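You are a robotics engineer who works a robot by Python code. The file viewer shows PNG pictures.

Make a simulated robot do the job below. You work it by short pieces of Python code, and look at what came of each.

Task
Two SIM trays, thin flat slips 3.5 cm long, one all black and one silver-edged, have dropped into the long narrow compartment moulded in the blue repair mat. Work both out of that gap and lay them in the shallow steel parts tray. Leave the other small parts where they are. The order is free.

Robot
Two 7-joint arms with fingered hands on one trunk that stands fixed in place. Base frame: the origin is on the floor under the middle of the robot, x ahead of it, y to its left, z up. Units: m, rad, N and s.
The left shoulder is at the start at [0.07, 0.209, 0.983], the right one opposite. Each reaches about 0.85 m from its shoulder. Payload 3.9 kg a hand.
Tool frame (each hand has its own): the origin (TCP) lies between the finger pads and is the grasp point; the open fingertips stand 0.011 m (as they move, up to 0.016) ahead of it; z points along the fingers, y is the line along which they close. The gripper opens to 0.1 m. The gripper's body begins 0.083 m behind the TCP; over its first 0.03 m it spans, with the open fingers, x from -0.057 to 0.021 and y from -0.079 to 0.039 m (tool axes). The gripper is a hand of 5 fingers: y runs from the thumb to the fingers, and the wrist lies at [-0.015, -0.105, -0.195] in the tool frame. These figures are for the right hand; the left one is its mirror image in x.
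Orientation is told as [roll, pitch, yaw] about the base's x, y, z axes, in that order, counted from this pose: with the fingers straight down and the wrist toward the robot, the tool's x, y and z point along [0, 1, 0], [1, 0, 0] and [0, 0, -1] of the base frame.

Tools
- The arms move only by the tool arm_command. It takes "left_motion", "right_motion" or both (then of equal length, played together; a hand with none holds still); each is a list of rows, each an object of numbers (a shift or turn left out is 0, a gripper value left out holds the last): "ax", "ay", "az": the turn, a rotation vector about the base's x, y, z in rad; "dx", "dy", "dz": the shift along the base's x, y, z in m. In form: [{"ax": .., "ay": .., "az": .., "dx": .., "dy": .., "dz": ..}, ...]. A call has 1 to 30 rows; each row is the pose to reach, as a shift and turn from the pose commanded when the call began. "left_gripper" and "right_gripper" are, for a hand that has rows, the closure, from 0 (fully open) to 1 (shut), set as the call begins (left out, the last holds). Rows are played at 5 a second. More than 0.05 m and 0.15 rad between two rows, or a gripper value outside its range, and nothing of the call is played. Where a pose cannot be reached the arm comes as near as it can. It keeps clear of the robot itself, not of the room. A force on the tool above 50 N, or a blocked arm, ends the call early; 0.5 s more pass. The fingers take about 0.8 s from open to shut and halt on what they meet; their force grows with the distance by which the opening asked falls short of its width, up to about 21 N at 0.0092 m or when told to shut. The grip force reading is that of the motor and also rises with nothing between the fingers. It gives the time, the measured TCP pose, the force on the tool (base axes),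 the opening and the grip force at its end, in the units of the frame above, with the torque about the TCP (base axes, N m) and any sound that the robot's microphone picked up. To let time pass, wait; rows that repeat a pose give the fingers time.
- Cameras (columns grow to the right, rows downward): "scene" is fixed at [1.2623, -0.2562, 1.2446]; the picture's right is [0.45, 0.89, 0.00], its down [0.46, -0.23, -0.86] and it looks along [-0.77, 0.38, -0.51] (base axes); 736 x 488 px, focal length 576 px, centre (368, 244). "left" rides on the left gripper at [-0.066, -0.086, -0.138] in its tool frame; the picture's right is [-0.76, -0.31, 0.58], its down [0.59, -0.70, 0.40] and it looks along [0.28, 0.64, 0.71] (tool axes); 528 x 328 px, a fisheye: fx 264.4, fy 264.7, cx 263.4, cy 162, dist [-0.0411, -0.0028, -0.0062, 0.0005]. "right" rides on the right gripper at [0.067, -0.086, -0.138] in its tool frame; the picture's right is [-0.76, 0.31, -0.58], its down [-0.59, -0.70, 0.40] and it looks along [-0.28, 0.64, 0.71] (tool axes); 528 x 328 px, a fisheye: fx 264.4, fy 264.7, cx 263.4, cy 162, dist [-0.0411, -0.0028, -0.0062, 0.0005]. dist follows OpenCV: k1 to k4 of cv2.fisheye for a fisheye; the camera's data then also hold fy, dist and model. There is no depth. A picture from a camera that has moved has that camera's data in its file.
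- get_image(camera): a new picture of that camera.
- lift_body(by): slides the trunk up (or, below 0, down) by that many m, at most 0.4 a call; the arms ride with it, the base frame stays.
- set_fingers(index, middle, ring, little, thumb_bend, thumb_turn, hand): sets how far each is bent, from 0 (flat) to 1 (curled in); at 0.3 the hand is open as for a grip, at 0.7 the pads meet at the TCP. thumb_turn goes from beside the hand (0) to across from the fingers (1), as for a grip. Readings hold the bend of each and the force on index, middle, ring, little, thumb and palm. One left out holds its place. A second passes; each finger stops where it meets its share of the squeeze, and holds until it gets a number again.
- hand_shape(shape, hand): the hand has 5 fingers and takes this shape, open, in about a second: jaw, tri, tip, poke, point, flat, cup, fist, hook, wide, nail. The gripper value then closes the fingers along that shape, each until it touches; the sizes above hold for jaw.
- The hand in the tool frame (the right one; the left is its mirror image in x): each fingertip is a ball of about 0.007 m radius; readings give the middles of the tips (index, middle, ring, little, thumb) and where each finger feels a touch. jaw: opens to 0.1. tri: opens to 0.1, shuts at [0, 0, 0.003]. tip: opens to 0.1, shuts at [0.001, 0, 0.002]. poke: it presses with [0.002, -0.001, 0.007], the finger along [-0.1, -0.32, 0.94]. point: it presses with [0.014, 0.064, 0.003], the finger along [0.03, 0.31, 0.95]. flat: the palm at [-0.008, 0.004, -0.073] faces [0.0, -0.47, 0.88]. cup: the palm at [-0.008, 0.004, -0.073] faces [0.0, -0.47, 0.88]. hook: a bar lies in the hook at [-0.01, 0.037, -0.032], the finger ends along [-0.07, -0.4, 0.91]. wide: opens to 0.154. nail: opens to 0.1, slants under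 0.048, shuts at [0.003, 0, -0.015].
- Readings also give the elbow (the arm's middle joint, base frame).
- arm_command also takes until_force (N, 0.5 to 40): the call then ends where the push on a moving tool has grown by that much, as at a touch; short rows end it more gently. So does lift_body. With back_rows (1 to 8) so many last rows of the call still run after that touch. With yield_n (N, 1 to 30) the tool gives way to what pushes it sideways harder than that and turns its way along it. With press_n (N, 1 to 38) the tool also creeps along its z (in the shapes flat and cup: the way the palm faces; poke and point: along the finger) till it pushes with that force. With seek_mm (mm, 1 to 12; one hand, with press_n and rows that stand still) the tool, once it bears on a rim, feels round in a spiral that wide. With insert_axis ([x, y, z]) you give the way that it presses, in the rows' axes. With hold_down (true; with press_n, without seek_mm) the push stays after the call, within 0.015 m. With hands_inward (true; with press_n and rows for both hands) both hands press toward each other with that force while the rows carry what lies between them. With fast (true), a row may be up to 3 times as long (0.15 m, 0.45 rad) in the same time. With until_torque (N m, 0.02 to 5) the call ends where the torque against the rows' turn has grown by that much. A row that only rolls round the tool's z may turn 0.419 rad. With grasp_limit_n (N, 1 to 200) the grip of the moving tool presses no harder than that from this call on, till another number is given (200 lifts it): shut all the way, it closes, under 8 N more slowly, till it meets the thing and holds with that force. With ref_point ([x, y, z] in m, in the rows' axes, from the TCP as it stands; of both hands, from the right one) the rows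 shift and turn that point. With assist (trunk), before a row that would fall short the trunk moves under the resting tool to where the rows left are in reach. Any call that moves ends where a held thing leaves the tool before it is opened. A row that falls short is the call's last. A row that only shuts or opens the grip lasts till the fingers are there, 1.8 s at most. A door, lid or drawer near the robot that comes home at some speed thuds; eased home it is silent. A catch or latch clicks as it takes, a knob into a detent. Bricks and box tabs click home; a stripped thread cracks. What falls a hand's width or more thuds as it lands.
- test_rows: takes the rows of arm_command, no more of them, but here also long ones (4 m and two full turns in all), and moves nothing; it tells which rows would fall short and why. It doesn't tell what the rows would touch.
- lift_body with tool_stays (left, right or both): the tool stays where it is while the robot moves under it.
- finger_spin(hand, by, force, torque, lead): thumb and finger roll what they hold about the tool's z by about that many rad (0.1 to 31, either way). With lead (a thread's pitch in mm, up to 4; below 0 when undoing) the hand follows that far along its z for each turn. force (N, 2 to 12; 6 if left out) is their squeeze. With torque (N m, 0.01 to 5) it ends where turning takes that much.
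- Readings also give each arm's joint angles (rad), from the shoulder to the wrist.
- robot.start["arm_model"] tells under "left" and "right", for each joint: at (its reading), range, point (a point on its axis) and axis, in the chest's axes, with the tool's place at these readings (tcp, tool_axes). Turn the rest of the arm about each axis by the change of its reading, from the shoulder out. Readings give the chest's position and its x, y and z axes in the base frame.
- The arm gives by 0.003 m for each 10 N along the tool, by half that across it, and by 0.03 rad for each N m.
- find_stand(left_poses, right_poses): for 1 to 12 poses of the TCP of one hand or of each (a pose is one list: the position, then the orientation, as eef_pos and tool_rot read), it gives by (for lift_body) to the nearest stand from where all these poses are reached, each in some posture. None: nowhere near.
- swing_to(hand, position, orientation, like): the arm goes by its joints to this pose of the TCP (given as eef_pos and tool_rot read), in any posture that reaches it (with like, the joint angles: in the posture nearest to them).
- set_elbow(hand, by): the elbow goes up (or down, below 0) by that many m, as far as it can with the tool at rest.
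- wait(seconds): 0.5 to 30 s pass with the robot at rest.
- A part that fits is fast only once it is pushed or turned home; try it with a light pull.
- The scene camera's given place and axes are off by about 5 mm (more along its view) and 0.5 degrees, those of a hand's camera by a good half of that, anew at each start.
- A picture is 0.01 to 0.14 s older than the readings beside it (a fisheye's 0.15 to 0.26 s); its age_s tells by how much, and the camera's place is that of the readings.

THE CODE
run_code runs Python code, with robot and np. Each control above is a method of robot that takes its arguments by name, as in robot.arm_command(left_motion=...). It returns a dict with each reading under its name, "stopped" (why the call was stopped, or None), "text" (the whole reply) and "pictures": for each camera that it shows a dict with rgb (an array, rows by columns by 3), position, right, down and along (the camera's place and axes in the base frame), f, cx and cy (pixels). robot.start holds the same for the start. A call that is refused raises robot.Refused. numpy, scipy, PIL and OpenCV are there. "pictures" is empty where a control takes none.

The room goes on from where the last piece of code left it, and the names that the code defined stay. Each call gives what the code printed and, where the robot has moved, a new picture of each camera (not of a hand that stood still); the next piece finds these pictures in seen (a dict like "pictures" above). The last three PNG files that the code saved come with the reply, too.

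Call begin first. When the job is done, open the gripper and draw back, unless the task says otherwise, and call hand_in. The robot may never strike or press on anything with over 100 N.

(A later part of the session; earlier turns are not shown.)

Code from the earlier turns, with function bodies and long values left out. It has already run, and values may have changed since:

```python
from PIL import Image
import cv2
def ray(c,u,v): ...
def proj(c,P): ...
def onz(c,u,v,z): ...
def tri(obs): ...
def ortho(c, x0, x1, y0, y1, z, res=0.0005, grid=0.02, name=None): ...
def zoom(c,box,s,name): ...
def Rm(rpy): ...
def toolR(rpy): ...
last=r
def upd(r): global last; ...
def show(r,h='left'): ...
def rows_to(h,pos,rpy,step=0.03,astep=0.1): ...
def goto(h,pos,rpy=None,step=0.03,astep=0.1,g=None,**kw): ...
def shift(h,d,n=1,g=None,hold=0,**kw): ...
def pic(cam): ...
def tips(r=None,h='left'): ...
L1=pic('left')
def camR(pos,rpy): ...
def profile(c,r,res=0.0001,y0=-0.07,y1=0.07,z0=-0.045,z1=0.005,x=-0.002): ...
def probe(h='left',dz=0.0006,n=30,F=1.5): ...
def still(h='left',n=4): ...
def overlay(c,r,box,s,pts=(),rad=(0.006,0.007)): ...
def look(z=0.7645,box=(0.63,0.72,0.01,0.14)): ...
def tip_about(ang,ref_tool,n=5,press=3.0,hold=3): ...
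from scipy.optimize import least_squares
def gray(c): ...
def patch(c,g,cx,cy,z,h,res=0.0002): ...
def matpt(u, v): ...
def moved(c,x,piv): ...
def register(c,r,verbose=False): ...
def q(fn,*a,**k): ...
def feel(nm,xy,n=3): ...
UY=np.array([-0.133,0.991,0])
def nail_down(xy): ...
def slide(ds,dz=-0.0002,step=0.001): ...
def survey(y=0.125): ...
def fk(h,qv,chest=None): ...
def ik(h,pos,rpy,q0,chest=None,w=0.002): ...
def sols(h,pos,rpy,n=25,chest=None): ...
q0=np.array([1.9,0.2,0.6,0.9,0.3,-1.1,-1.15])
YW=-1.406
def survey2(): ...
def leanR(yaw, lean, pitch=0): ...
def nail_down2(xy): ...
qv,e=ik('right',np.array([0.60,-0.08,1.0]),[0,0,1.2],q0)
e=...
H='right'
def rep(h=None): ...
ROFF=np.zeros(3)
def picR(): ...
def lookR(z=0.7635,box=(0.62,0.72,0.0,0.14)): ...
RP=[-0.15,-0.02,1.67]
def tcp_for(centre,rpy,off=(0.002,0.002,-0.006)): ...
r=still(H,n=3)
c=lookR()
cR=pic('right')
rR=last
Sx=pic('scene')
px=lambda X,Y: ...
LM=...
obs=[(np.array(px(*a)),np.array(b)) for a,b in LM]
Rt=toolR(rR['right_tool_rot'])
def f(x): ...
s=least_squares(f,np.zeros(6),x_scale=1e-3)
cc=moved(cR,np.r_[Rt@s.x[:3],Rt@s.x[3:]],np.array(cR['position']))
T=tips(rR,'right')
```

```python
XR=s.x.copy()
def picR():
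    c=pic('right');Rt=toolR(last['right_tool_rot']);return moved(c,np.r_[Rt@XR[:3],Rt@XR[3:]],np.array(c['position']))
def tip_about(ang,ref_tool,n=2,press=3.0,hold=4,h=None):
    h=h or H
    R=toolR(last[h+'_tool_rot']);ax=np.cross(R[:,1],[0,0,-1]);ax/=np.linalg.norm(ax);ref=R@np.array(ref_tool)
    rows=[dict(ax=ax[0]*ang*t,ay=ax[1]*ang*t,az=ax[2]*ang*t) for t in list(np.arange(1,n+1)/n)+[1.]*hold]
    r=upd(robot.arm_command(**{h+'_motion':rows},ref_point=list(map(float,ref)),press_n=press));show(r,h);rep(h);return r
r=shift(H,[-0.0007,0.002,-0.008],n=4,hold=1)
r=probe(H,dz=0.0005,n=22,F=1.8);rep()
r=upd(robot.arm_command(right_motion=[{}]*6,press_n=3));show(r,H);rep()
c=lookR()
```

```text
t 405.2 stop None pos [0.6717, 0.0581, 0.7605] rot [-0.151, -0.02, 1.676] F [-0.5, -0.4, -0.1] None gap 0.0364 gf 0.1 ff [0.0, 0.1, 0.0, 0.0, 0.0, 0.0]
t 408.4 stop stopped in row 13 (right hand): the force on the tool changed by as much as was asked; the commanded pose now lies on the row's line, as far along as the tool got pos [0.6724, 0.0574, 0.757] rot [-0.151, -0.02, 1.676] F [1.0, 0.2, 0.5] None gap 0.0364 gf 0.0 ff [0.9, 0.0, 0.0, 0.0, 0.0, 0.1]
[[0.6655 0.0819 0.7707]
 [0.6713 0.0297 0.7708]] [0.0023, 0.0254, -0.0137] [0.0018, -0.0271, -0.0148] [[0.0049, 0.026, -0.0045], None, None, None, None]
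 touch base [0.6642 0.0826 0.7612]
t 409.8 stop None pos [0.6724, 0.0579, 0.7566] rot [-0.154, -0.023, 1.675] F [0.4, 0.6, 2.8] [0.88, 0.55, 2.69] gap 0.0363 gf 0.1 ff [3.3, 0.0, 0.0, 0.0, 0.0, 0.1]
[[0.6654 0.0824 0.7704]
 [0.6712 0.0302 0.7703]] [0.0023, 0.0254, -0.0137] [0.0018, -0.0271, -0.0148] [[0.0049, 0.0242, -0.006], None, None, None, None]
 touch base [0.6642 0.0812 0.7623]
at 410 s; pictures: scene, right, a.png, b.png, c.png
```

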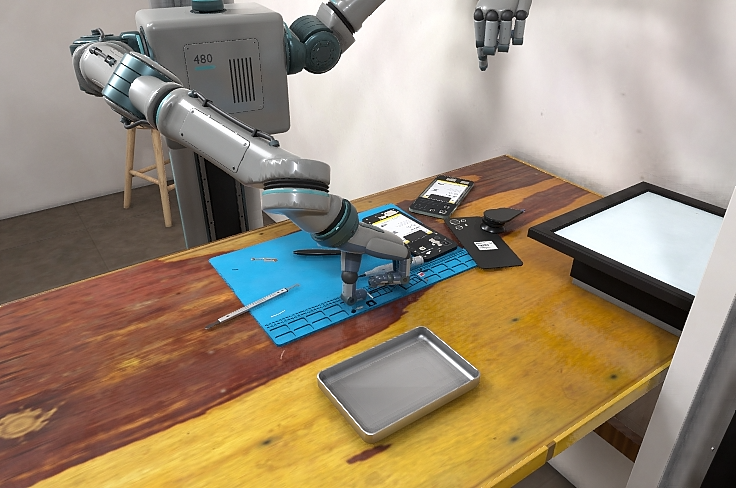

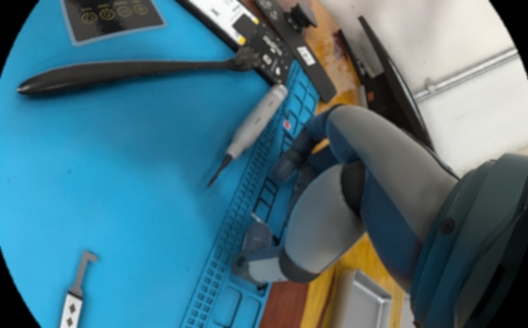

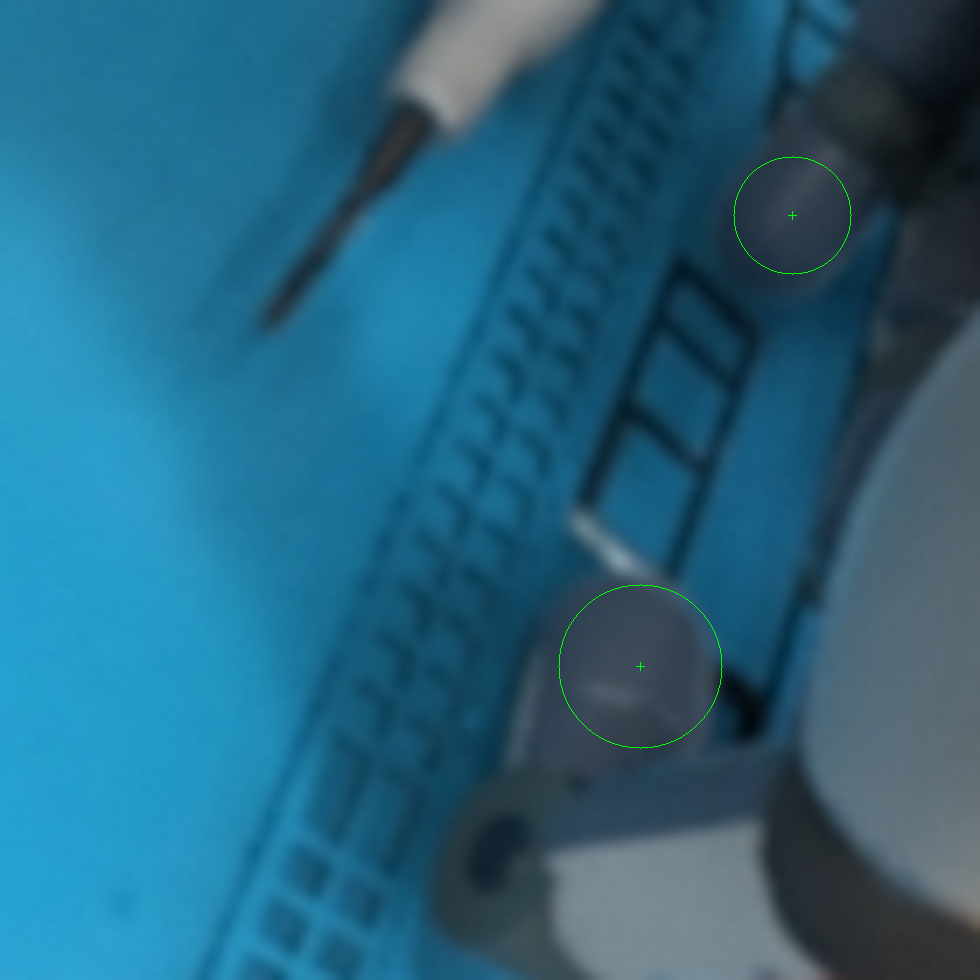

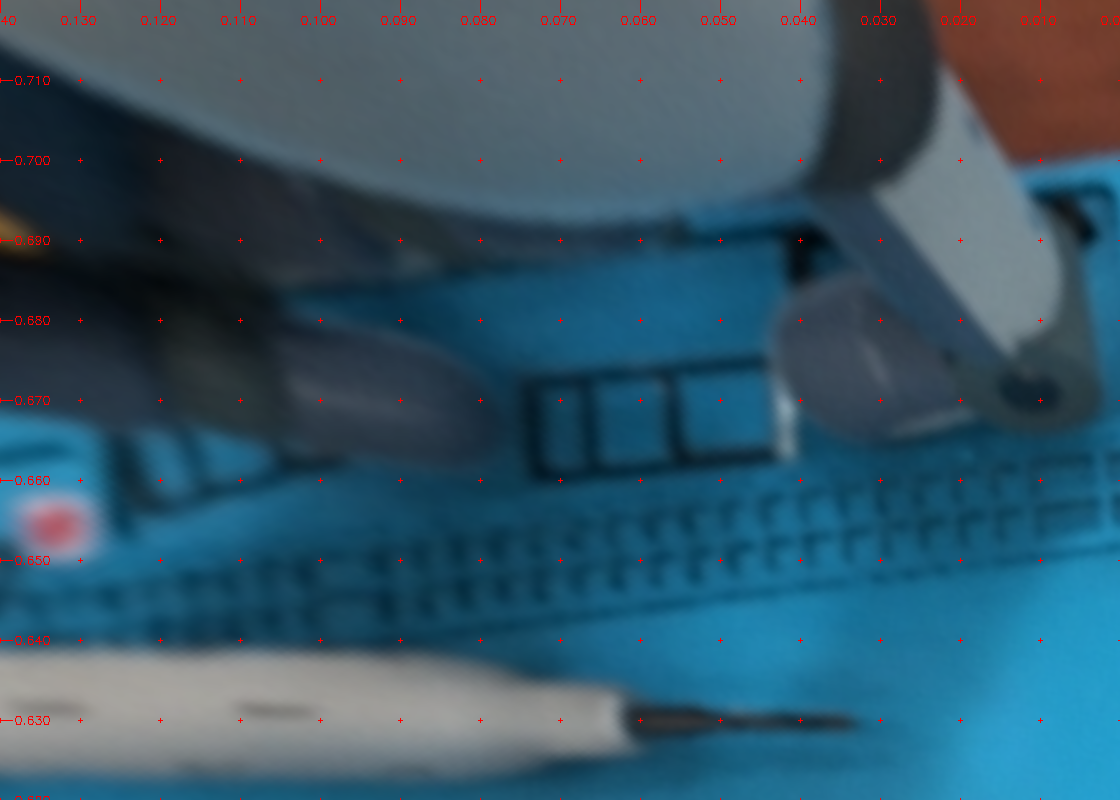

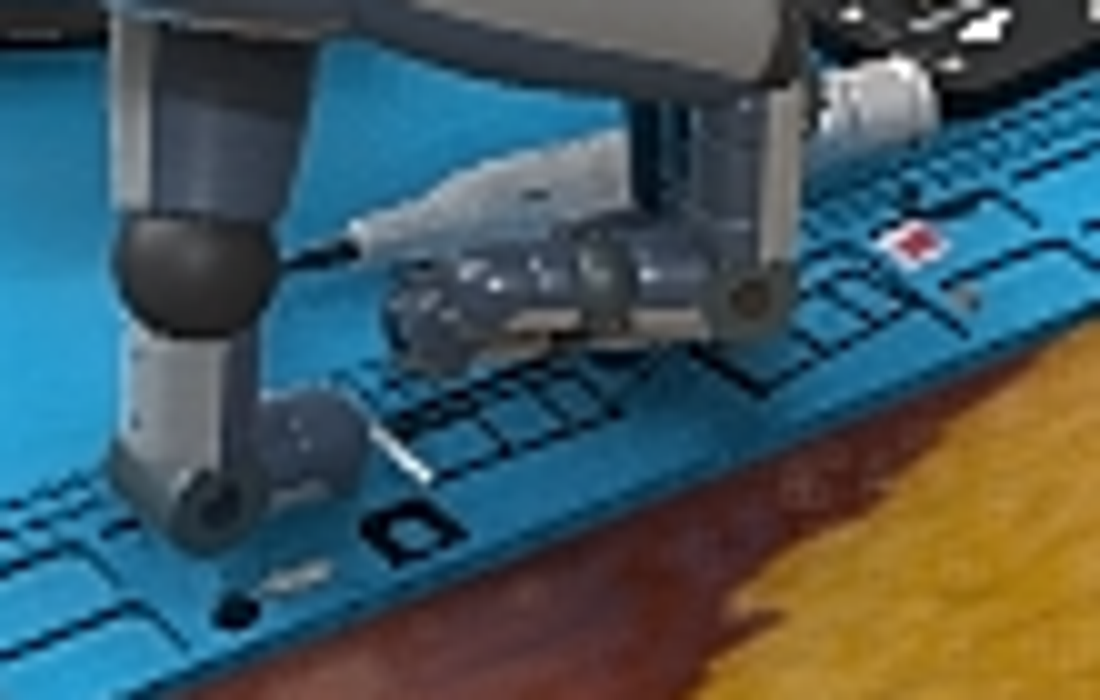

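```python
for k in range(4):
    r=tip_about(-0.008,[0.004,0.025,-0.0056])
    ff=r['right_finger forces']
    if ff[4]>=0.8*ff[0]:break
c=lookR()
```

```text
t 411.3 stop None pos [0.6727, 0.0576, 0.7566] rot [-0.153, -0.027, 1.674] F [0.7, -0.4, 1.8] [-0.24, 0.21, 3.14] gap 0.0367 gf 0.0 ff [2.0, 0.0, 0.0, 0.0, 0.1, 0.1]
[[0.6658 0.0821 0.7705]
 [0.6715 0.0299 0.7702]] [0.0023, 0.0254, -0.0137] [0.0018, -0.0271, -0.0148] [[0.0051, 0.0248, -0.0063], None, None, None, None]
 touch base [0.6642 0.0815 0.7627]
t 412.8 stop None pos [0.6706, 0.0579, 0.7574] rot [-0.157, -0.032, 1.674] F [0.6, 1.6, 3.0] [0.57, 0.33, 3.15] gap 0.0364 gf 0.2 ff [2.8, 0.1, 0.1, 0.0, 0.5, 0.0]
[[0.6636 0.0823 0.7714]
 [0.6694 0.0301 0.7709]] [0.0023, 0.0254, -0.0137] [0.0018, -0.0271, -0.0148] [[0.0057, 0.0265, -0.0054], None, None, None, [0.0026, -0.0264, -0.0064]]
 touch base [0.6614 0.0834 0.7627]
 touch base [0.6698 0.0311 0.7625]
t 414.2 stop None pos [0.6703, 0.0576, 0.7573] rot [-0.15, -0.04, 1.671] F [0.8, 0.8, 2.8] [0.64, 0.21, 2.74] gap 0.0366 gf 0.0 ff [0.0, 0.0, 0.0, 0.0, 3.5, 0.1]
[[0.6635 0.0819 0.7715]
 [0.6691 0.0297 0.7706]] [0.0023, 0.0254, -0.0137] [0.0018, -0.0271, -0.0148] [None, None, None, None, [0.0033, -0.0257, -0.0072]]
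 touch base [0.6686 0.0314 0.7629]
at 414 s; pictures: scene, a.png, b.png, c.png
```

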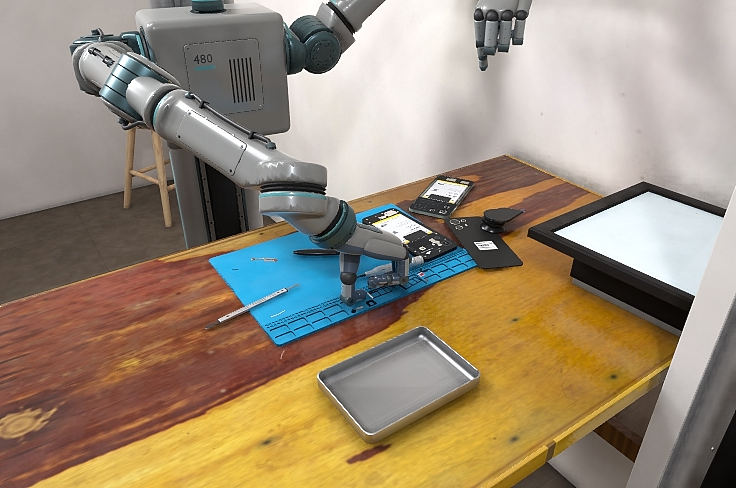

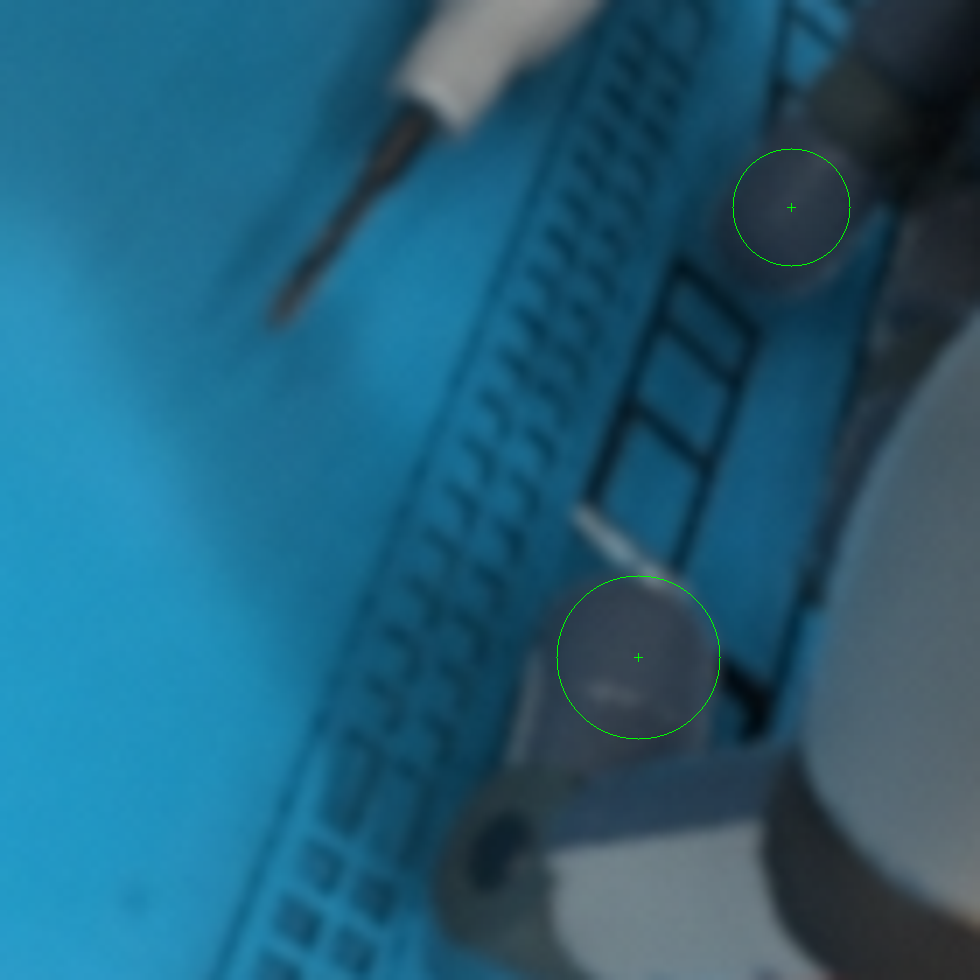

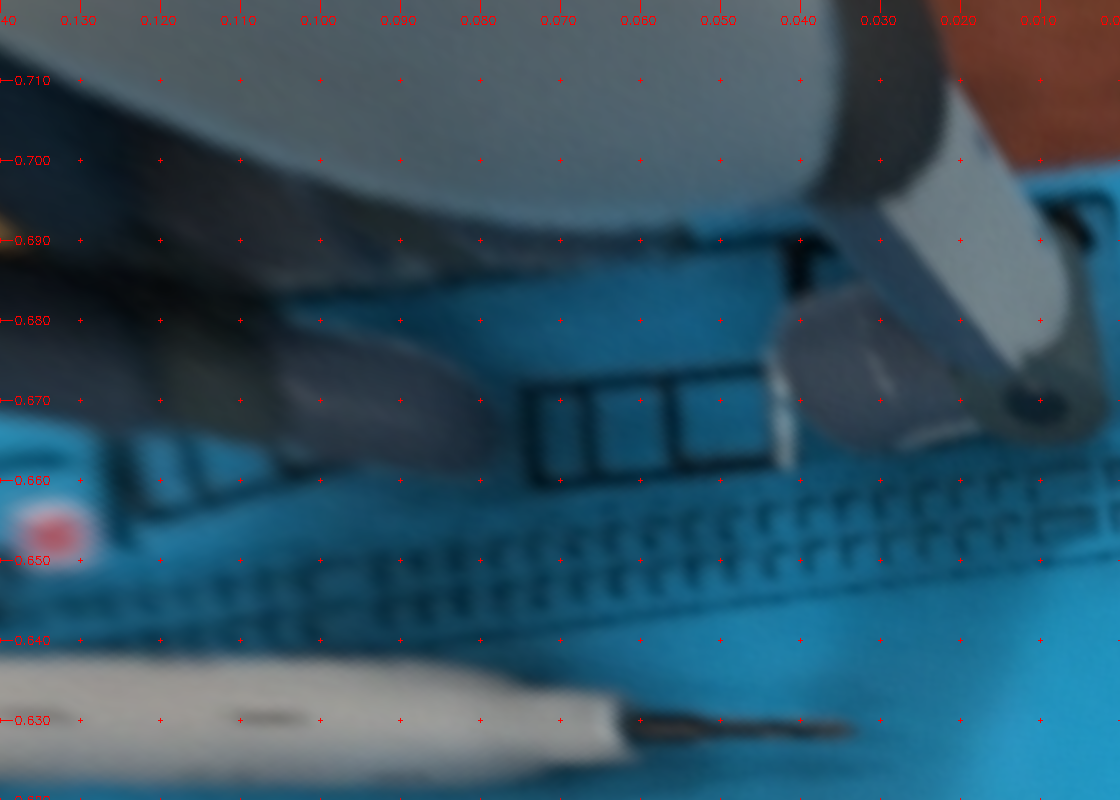

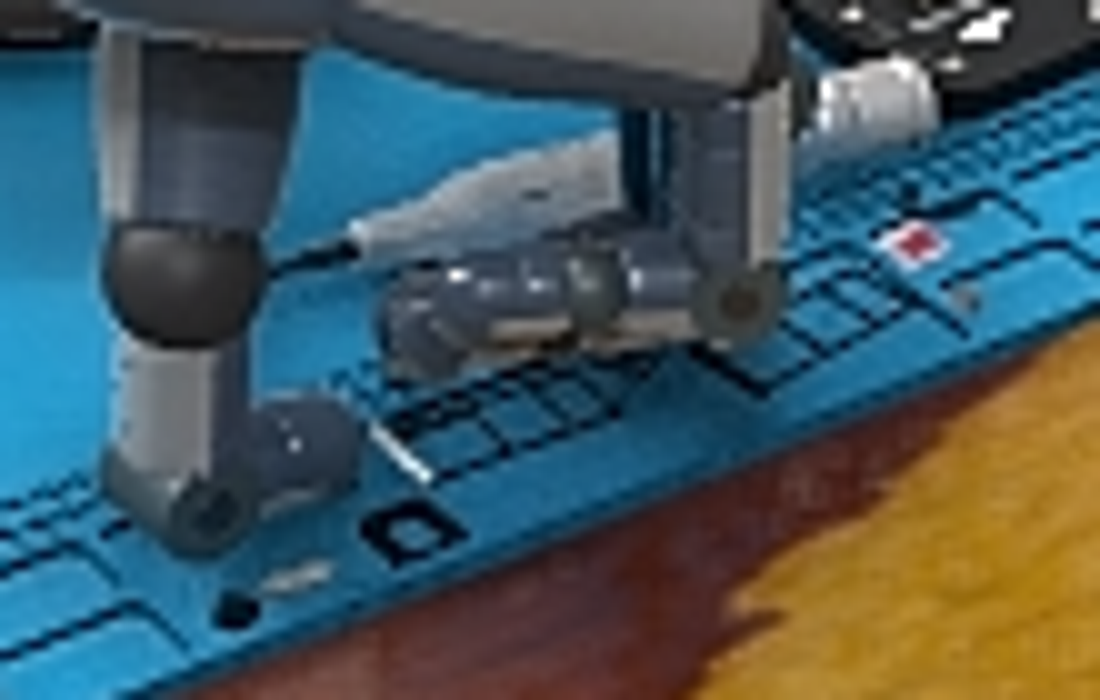

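```python
for k in range(3):
    r=tip_about(0.005,[0.002,0.0,-0.006],n=1)
    ff=r['right_finger forces']
    if ff[0]>=1.0:break
r=upd(robot.arm_command(right_motion=[{}]*8,press_n=3,right_gripper=0.78,grasp_limit_n=4));show(r,H);rep()
r=upd(robot.wait(seconds=0.5));show(r,H);rep()
c=lookR()
```

```text
t 415.4 stop None pos [0.6704, 0.0579, 0.7573] rot [-0.15, -0.035, 1.674] F [0.3, -0.9, 3.0] [-0.46, -0.76, 2.76] gap 0.0368 gf 0.1 ff [0.1, 0.1, 0.0, 0.0, 2.9, 0.0]
[[0.6635 0.0822 0.7714]
 [0.6693 0.03   0.7707]] [0.0023, 0.0254, -0.0137] [0.0018, -0.0271, -0.0148] [None, None, None, None, [0.0021, -0.0252, -0.007]]
 touch base [0.6699 0.0323 0.763 ]
t 416.7 stop None pos [0.6723, 0.0579, 0.7573] rot [-0.151, -0.034, 1.675] F [-1.5, -1.5, 3.2] [-0.85, -0.07, 2.7] gap 0.0358 gf 0.1 ff [2.4, 0.0, 0.1, 0.0, 0.3, 0.1]
[[0.6654 0.0823 0.7714]
 [0.6712 0.0301 0.7707]] [0.0023, 0.0254, -0.0137] [0.0018, -0.0271, -0.0148] [[0.0044, 0.0256, -0.0068], None, None, None, [0.003, -0.0251, -0.0066]]
 touch base [0.6643 0.0826 0.7642]
 touch base [0.671  0.0323 0.7625]
t 418.5 stop None pos [0.6722, 0.0583, 0.7572] rot [-0.153, -0.035, 1.671] F [0.9, 1.2, 3.4] [0.22, 1.44, 3.11] gap 0.0264 gf 4.2 ff [6.5, 0.0, 0.1, 0.1, 3.4, 0.0]
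[[0.6654 0.0774 0.7707]
 [0.6701 0.0367 0.7707]] [0.0029, 0.0201, -0.0134] [0.002, -0.0208, -0.0147] [[0.0037, 0.0202, -0.006], None, None, None, [-0.0014, -0.0152, -0.0083]]
 touch base [0.6657 0.0777 0.7633]
 touch base [0.6739 0.0429 0.7651]
t 419.0 stop None pos [0.6722, 0.0582, 0.7572] rot [-0.153, -0.035, 1.671] F [1.7, 2.0, 4.2] [1.57, 1.97, 3.69] gap 0.0264 gf 4.5 ff [6.6, 0.0, 0.1, 0.0, 3.3, 0.1]
[[0.6654 0.0773 0.7707]
 [0.6701 0.0366 0.7707]] [0.0029, 0.0201, -0.0134] [0.002, -0.0208, -0.0147] [[0.0042, 0.0195, -0.0063], None, None, None, [-0.0009, -0.0145, -0.0077]]
 touch base [0.6652 0.0769 0.7635]
 touch base [0.6734 0.0435 0.7644]
at 419 s; pictures: scene, right, a.png, b.png, c.png
```

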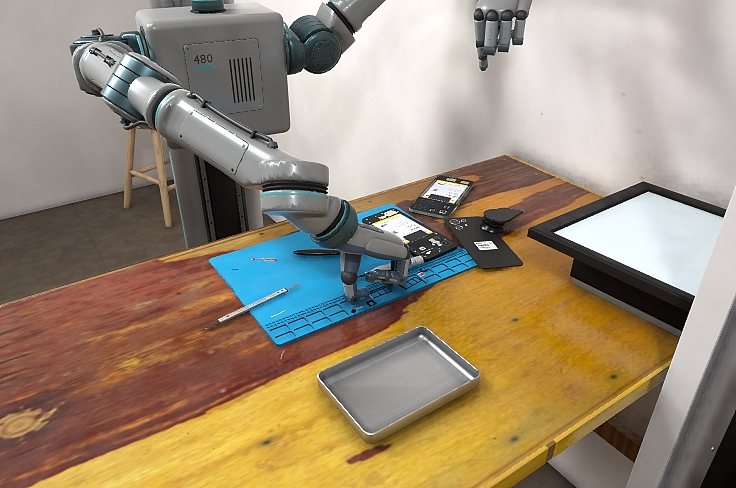

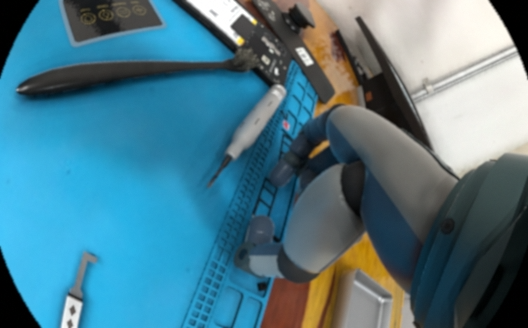

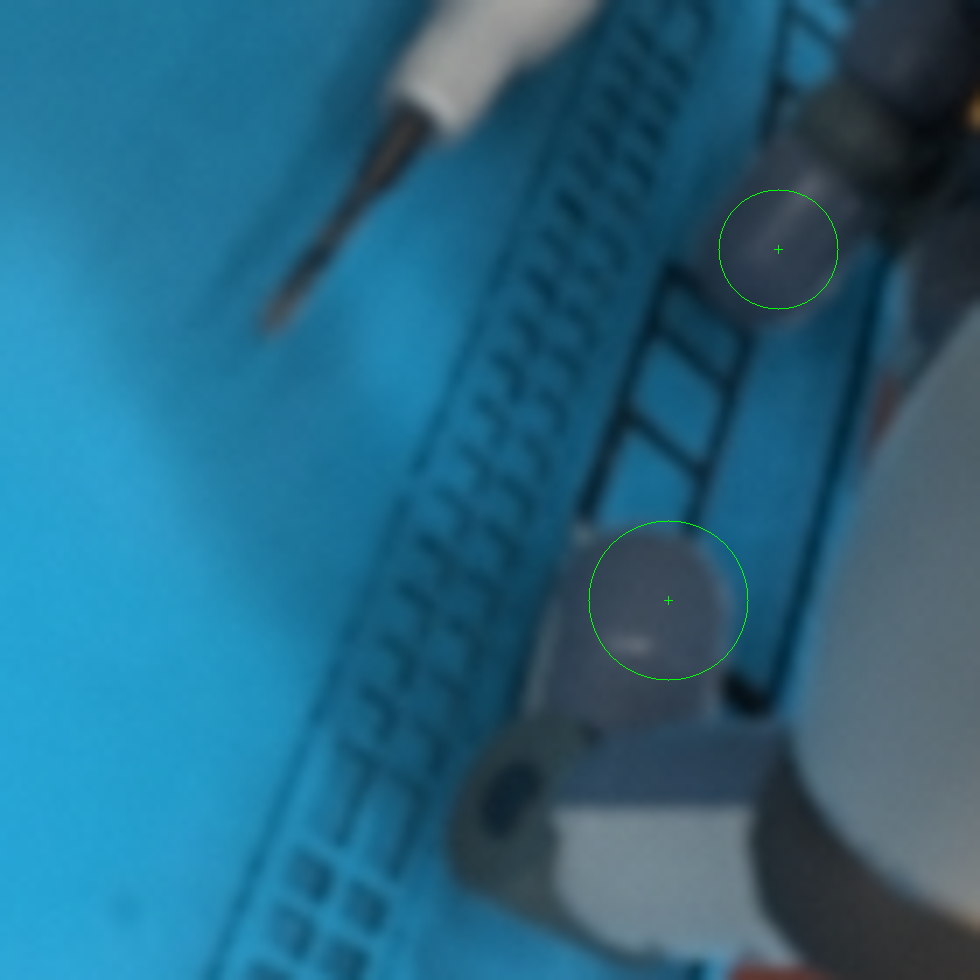

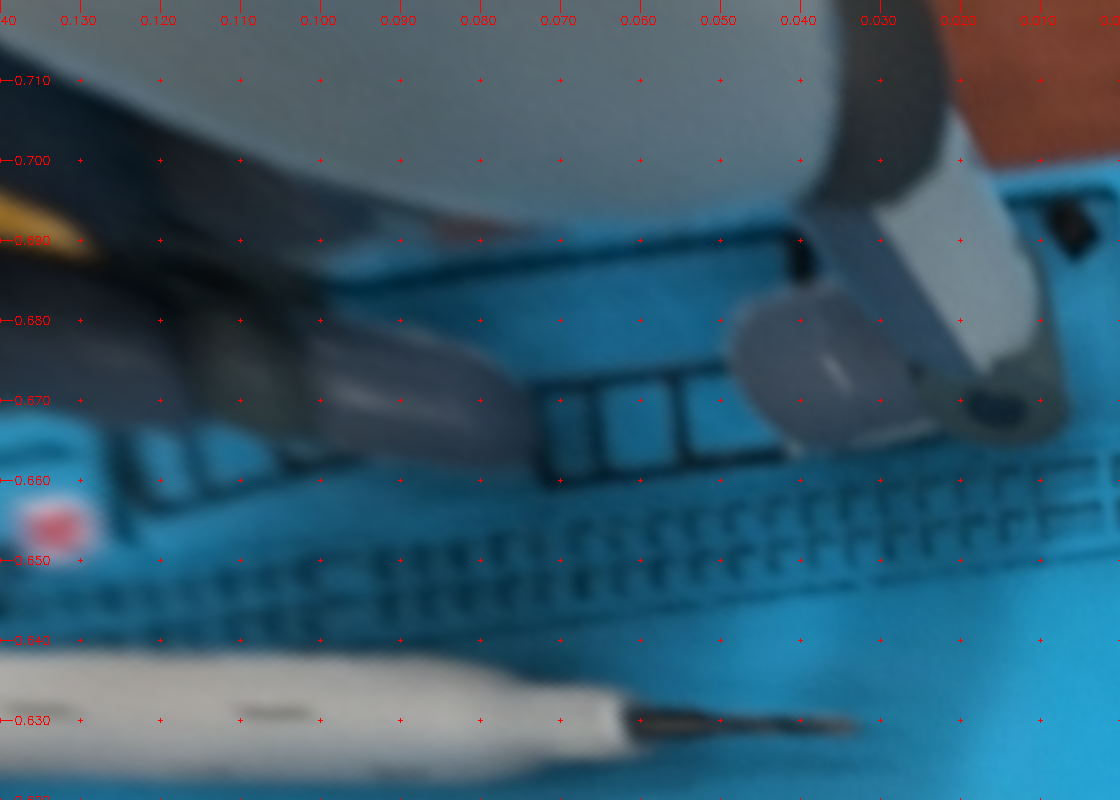

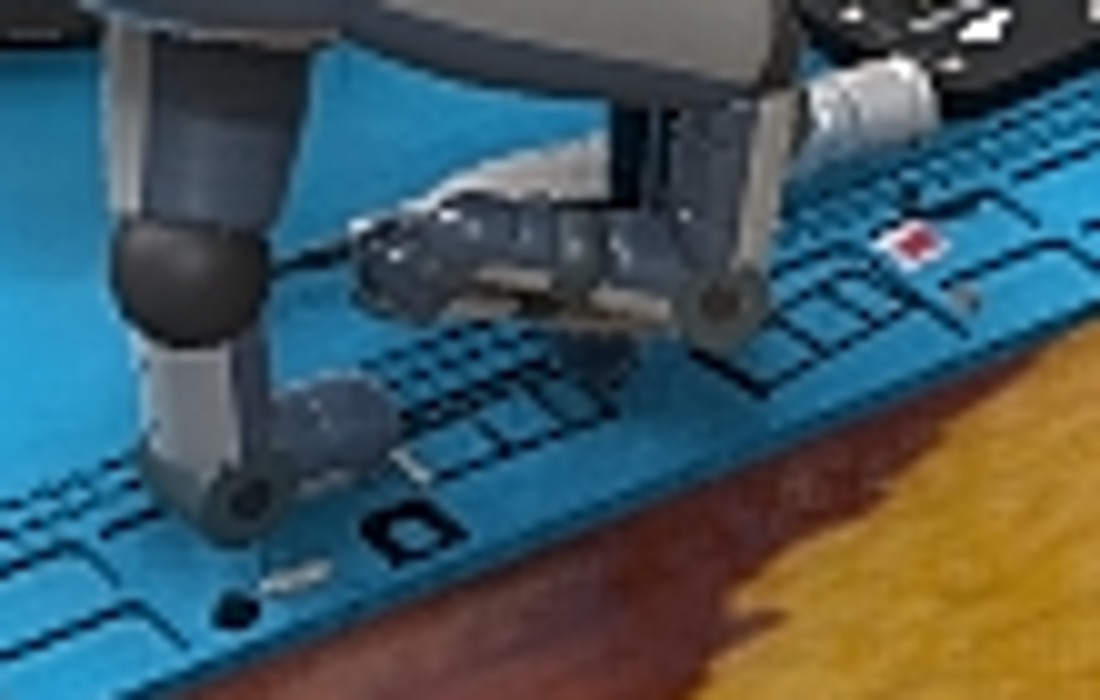

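```python
r=shift(H,[0,0,0.006],n=8,hold=1);rep()
if r['stopped'] is None and r['right_finger_gap']>0.024:
    r=shift(H,[0,0,0.02],n=6,hold=1);rep()
c=lookR()
```

```text
t 420.6 stop stopped in row 6 (right hand): the held thing left the tool; the commanded pose is now the measured one pos [0.6713, 0.0585, 0.7569] rot [-0.153, -0.032, 1.673] F [0.9, -0.4, -0.1] None gap 0.0222 gf 0.1 ff [0.1, 0.1, 0.0, 0.0, 0.0, 0.1]
[[0.6647 0.0758 0.771 ]
 [0.6686 0.0384 0.7704]] [0.0027, 0.0183, -0.0141] [0.0025, -0.0193, -0.0147] None
at 421 s; pictures: scene, right, a.png, b.png, c.png
```

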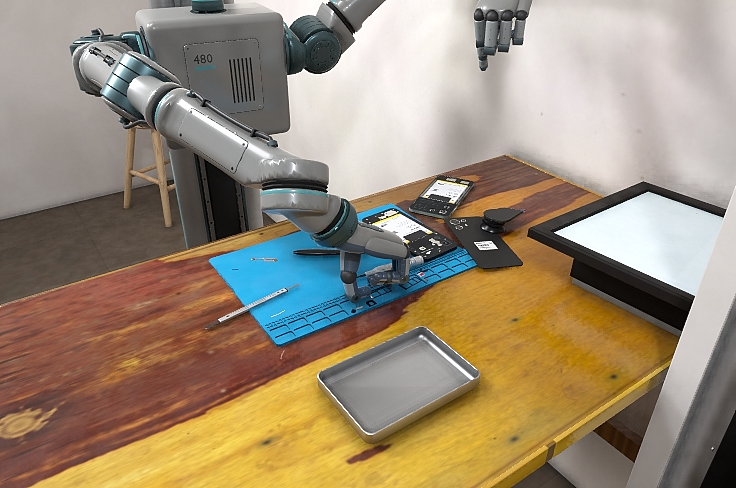

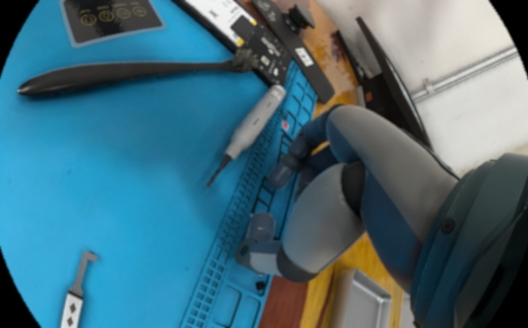

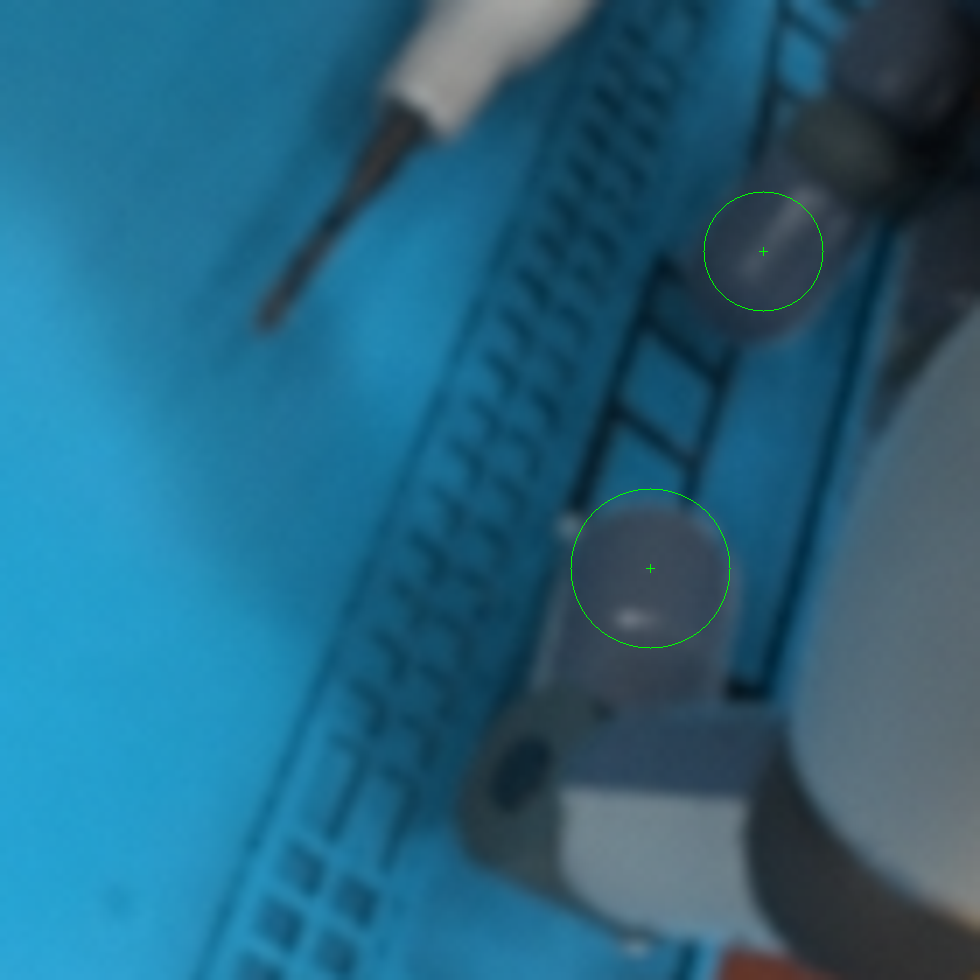

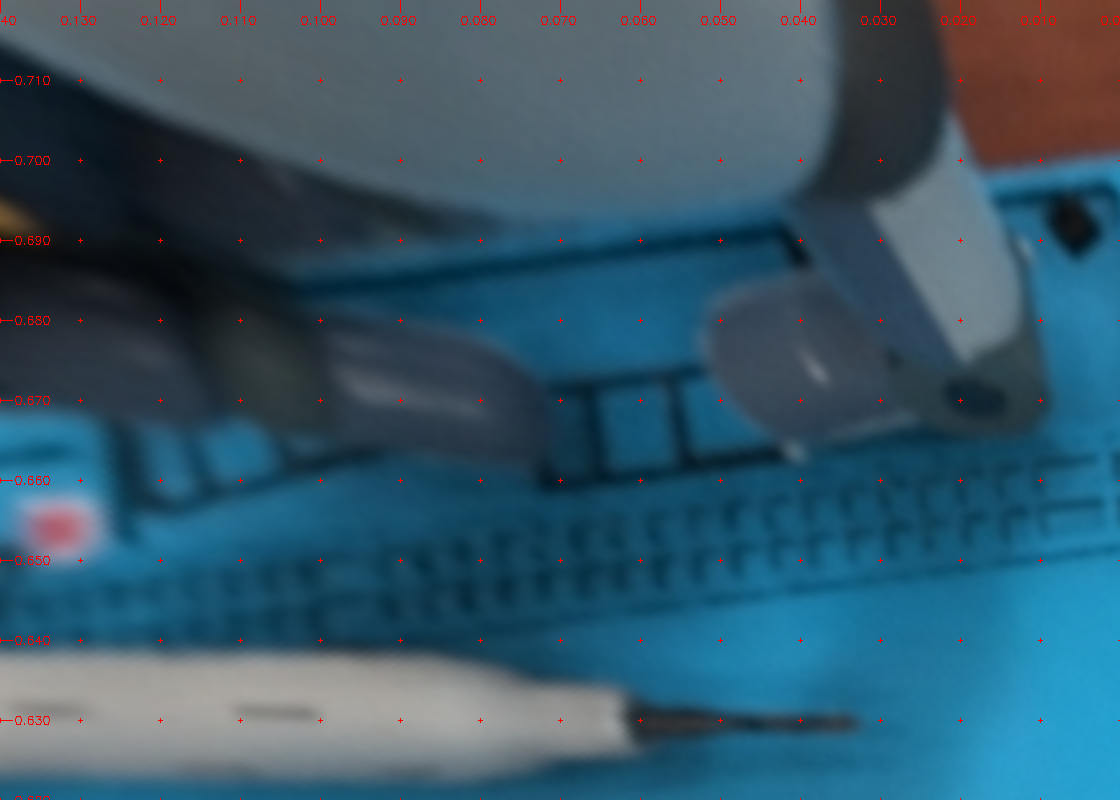

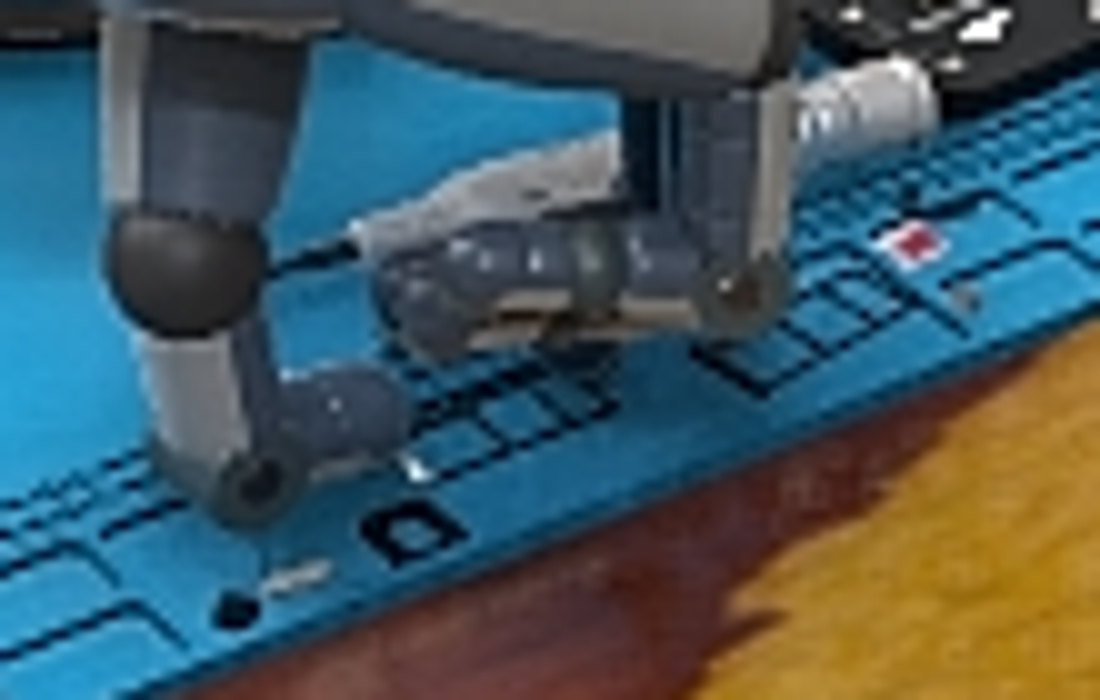

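```python
q(shift,'right',[0,0,0.02],n=4)
q(goto,'right',[0.65,0.0,0.90],[-0.1,0,1.4])
q(goto,'right',[0.52,-0.32,1.02],[0,0,0.9]);show(last,'right')
H='left'
q(goto,'left',[0.63,0.13,0.95],[0,0,-1.2])
q(goto,'left',[0.665,0.06,0.86],[0,0,YW])
r=upd(robot.hand_shape(shape='tip',hand='left'))
r=q(shift,'left',[0,0,0],g=0.62,hold=6,grasp_limit_n=4);print(r['left_finger_gap'],r['left_fingertips'][0],r['left_fingertips'][4],r['left_bend'])
for b in (0.55,0.6,0.65,0.7,0.8,0.9,0.9):
    r=upd(robot.set_fingers(thumb_bend=b,hand='left'));print('thumb',b,r['time'],r['left_finger_gap'],r['left_fingertips'][0],r['left_fingertips'][4],r['left_bend'])
r=upd(robot.wait(seconds=2));print(r['left_finger_gap'],r['left_fingertips'][0],r['left_fingertips'][4],r['left_bend'])
```

```text
t 426.3 stop None pos [0.5195, -0.3212, 1.0185] rot [0.002, -0.002, 0.901] F [-0.9, 0.1, -0.2] None gap 0.0222 gf 0.0 ff [0.0, 0.0, 0.0, 0.0, 0.1, 0.0]
0.0365 [-0.0001, 0.0259, 0.0037] [-0.0006, -0.0267, 0.0026] [0.53, 0.91, 0.94, 0.96, 0.54, 1.0]
thumb 0.55 434.4 0.0383 [-0.0001, 0.0259, 0.0037] [-0.0006, -0.0267, 0.0026] [0.53, 0.91, 0.94, 0.96, 0.54, 1.0]
thumb 0.6 435.3 0.0318 [-0.0001, 0.0259, 0.0037] [-0.0011, -0.0214, 0.0032] [0.53, 0.91, 0.94, 0.96, 0.6, 1.0]
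thumb 0.65 436.2 0.0253 [-0.0001, 0.0259, 0.0037] [-0.0023, -0.0144, 0.0037] [0.53, 0.91, 0.94, 0.96, 0.63, 1.0]
thumb 0.7 437.1 0.0188 [-0.0001, 0.0259, 0.0037] [-0.0018, -0.0078, 0.002] [0.53, 0.91, 0.94, 0.96, 0.69, 1.0]
thumb 0.8 438.2 0.0076 [-0.0001, 0.0259, 0.0037] [-0.0069, 0.0056, -0.0046] [0.53, 0.91, 0.94, 0.96, 0.77, 1.0]
thumb 0.9 439.5 0.0053 [-0.0003, 0.0271, 0.0034] [-0.0079, 0.0158, -0.0112] [0.53, 0.91, 0.94, 0.96, 0.83, 1.0]
thumb 0.9 440.5 0.0057 [-0.0003, 0.0271, 0.0034] [-0.0077, 0.0168, -0.0122] [0.52, 0.91, 0.94, 0.96, 0.84, 1.0]
0.0056 [0.0004, 0.028, 0.0035] [-0.0077, 0.0168, -0.0122] [0.52, 0.91, 0.94, 0.96, 0.85, 1.0]
at 443 s; pictures: scene, right, left
```

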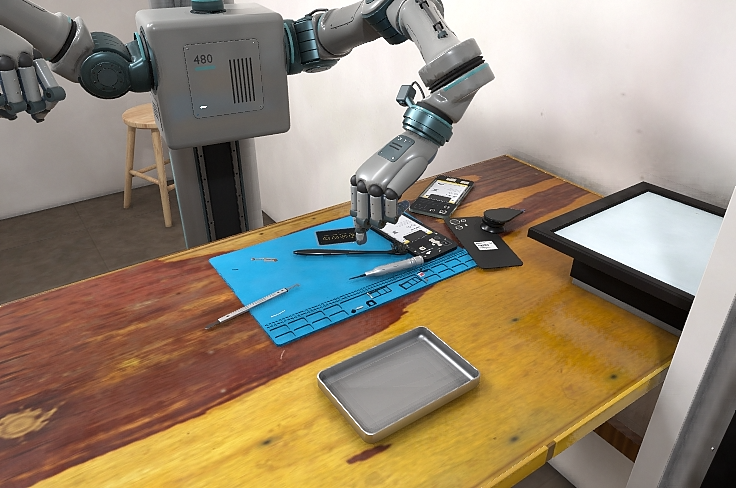

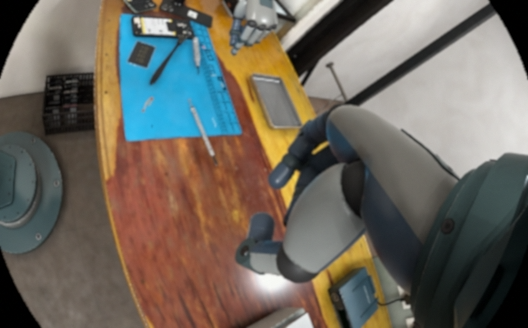

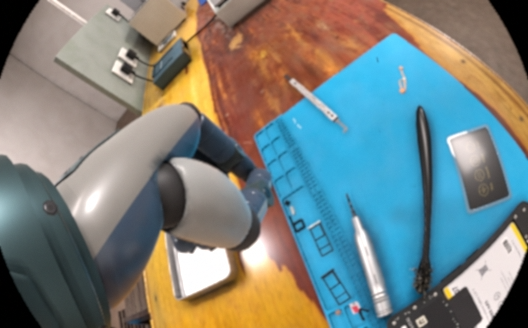

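```python
r=upd(robot.hand_shape(shape='tip',hand='left'))
r=q(shift,'left',[0,0,0],g=0.80,hold=8,grasp_limit_n=4)
r=upd(robot.set_fingers(thumb_bend=0.49,hand='left'));r=upd(robot.wait(seconds=1));print(r['left_finger_gap'],r['left_fingertips'][0],r['left_fingertips'][4],r['left_bend'])
LP=[0,0.08,-1.47]
IDX=(-0.0008,0.0165,0.0034)
r=goto('left',tcp_for([0.6705,0.037,0.80],LP,IDX),LP,step=0.015)
r=goto('left',tcp_for([0.6705,0.037,0.777],LP,IDX),LP,step=0.006)
r=still(n=3);rep();print(r['left_joint angles'],r['left_shape'])
def look(z=0.7635,box=(0.63,0.71,0.0,0.13)):
    c=pic('left')
    Image.fromarray(overlay(c,last,(220,150,340,290),7)).save('a.png')
    ortho(c,*box,z,res=0.000125,grid=0.01,name='b.png')
    zoom(pic('scene'),(330,250,440,320),10,'c.png')
    return c
c=look()
```

```text
0.0362 [-0.0003, 0.0169, 0.004] [0.0025, -0.0339, 0.003] [0.6, 0.91, 0.94, 0.96, 0.5, 1.0]
t 450.5 stop None pos [0.6699, 0.0521, 0.8026] rot [0.001, 0.08, -1.471] F [-0.7, 0.2, -0.2] None gap 0.036 gf 0.1 ff [0.1, 0.0, 0.1, 0.0, 0.0, 0.0]
t 451.7 stop None pos [0.6707, 0.0536, 0.7834] rot [0.001, 0.08, -1.471] F [0.5, 0.9, 0.3] None gap 0.036 gf 0.1 ff [0.0, 0.0, 0.1, 0.1, 0.0, 0.1]
t 452.3 stop None pos [0.6707, 0.0533, 0.7833] rot [0.001, 0.08, -1.471] F [-0.1, -0.6, 0.2] [-0.43, -0.16, 0.08] gap 0.036 gf 0.0 ff [0.0, 0.0, 0.0, 0.0, 0.0, 0.0]
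[[0.6721 0.0368 0.778 ]
 [0.6697 0.086  0.7832]] [-0.0003, 0.0169, 0.004] [0.0023, -0.0325, 0.0027] None
[1.861, 0.138, 0.724, 0.682, 0.202, -1.372, -0.944] fingers
at 452 s; pictures: scene, left, a.png, b.png, c.png
```

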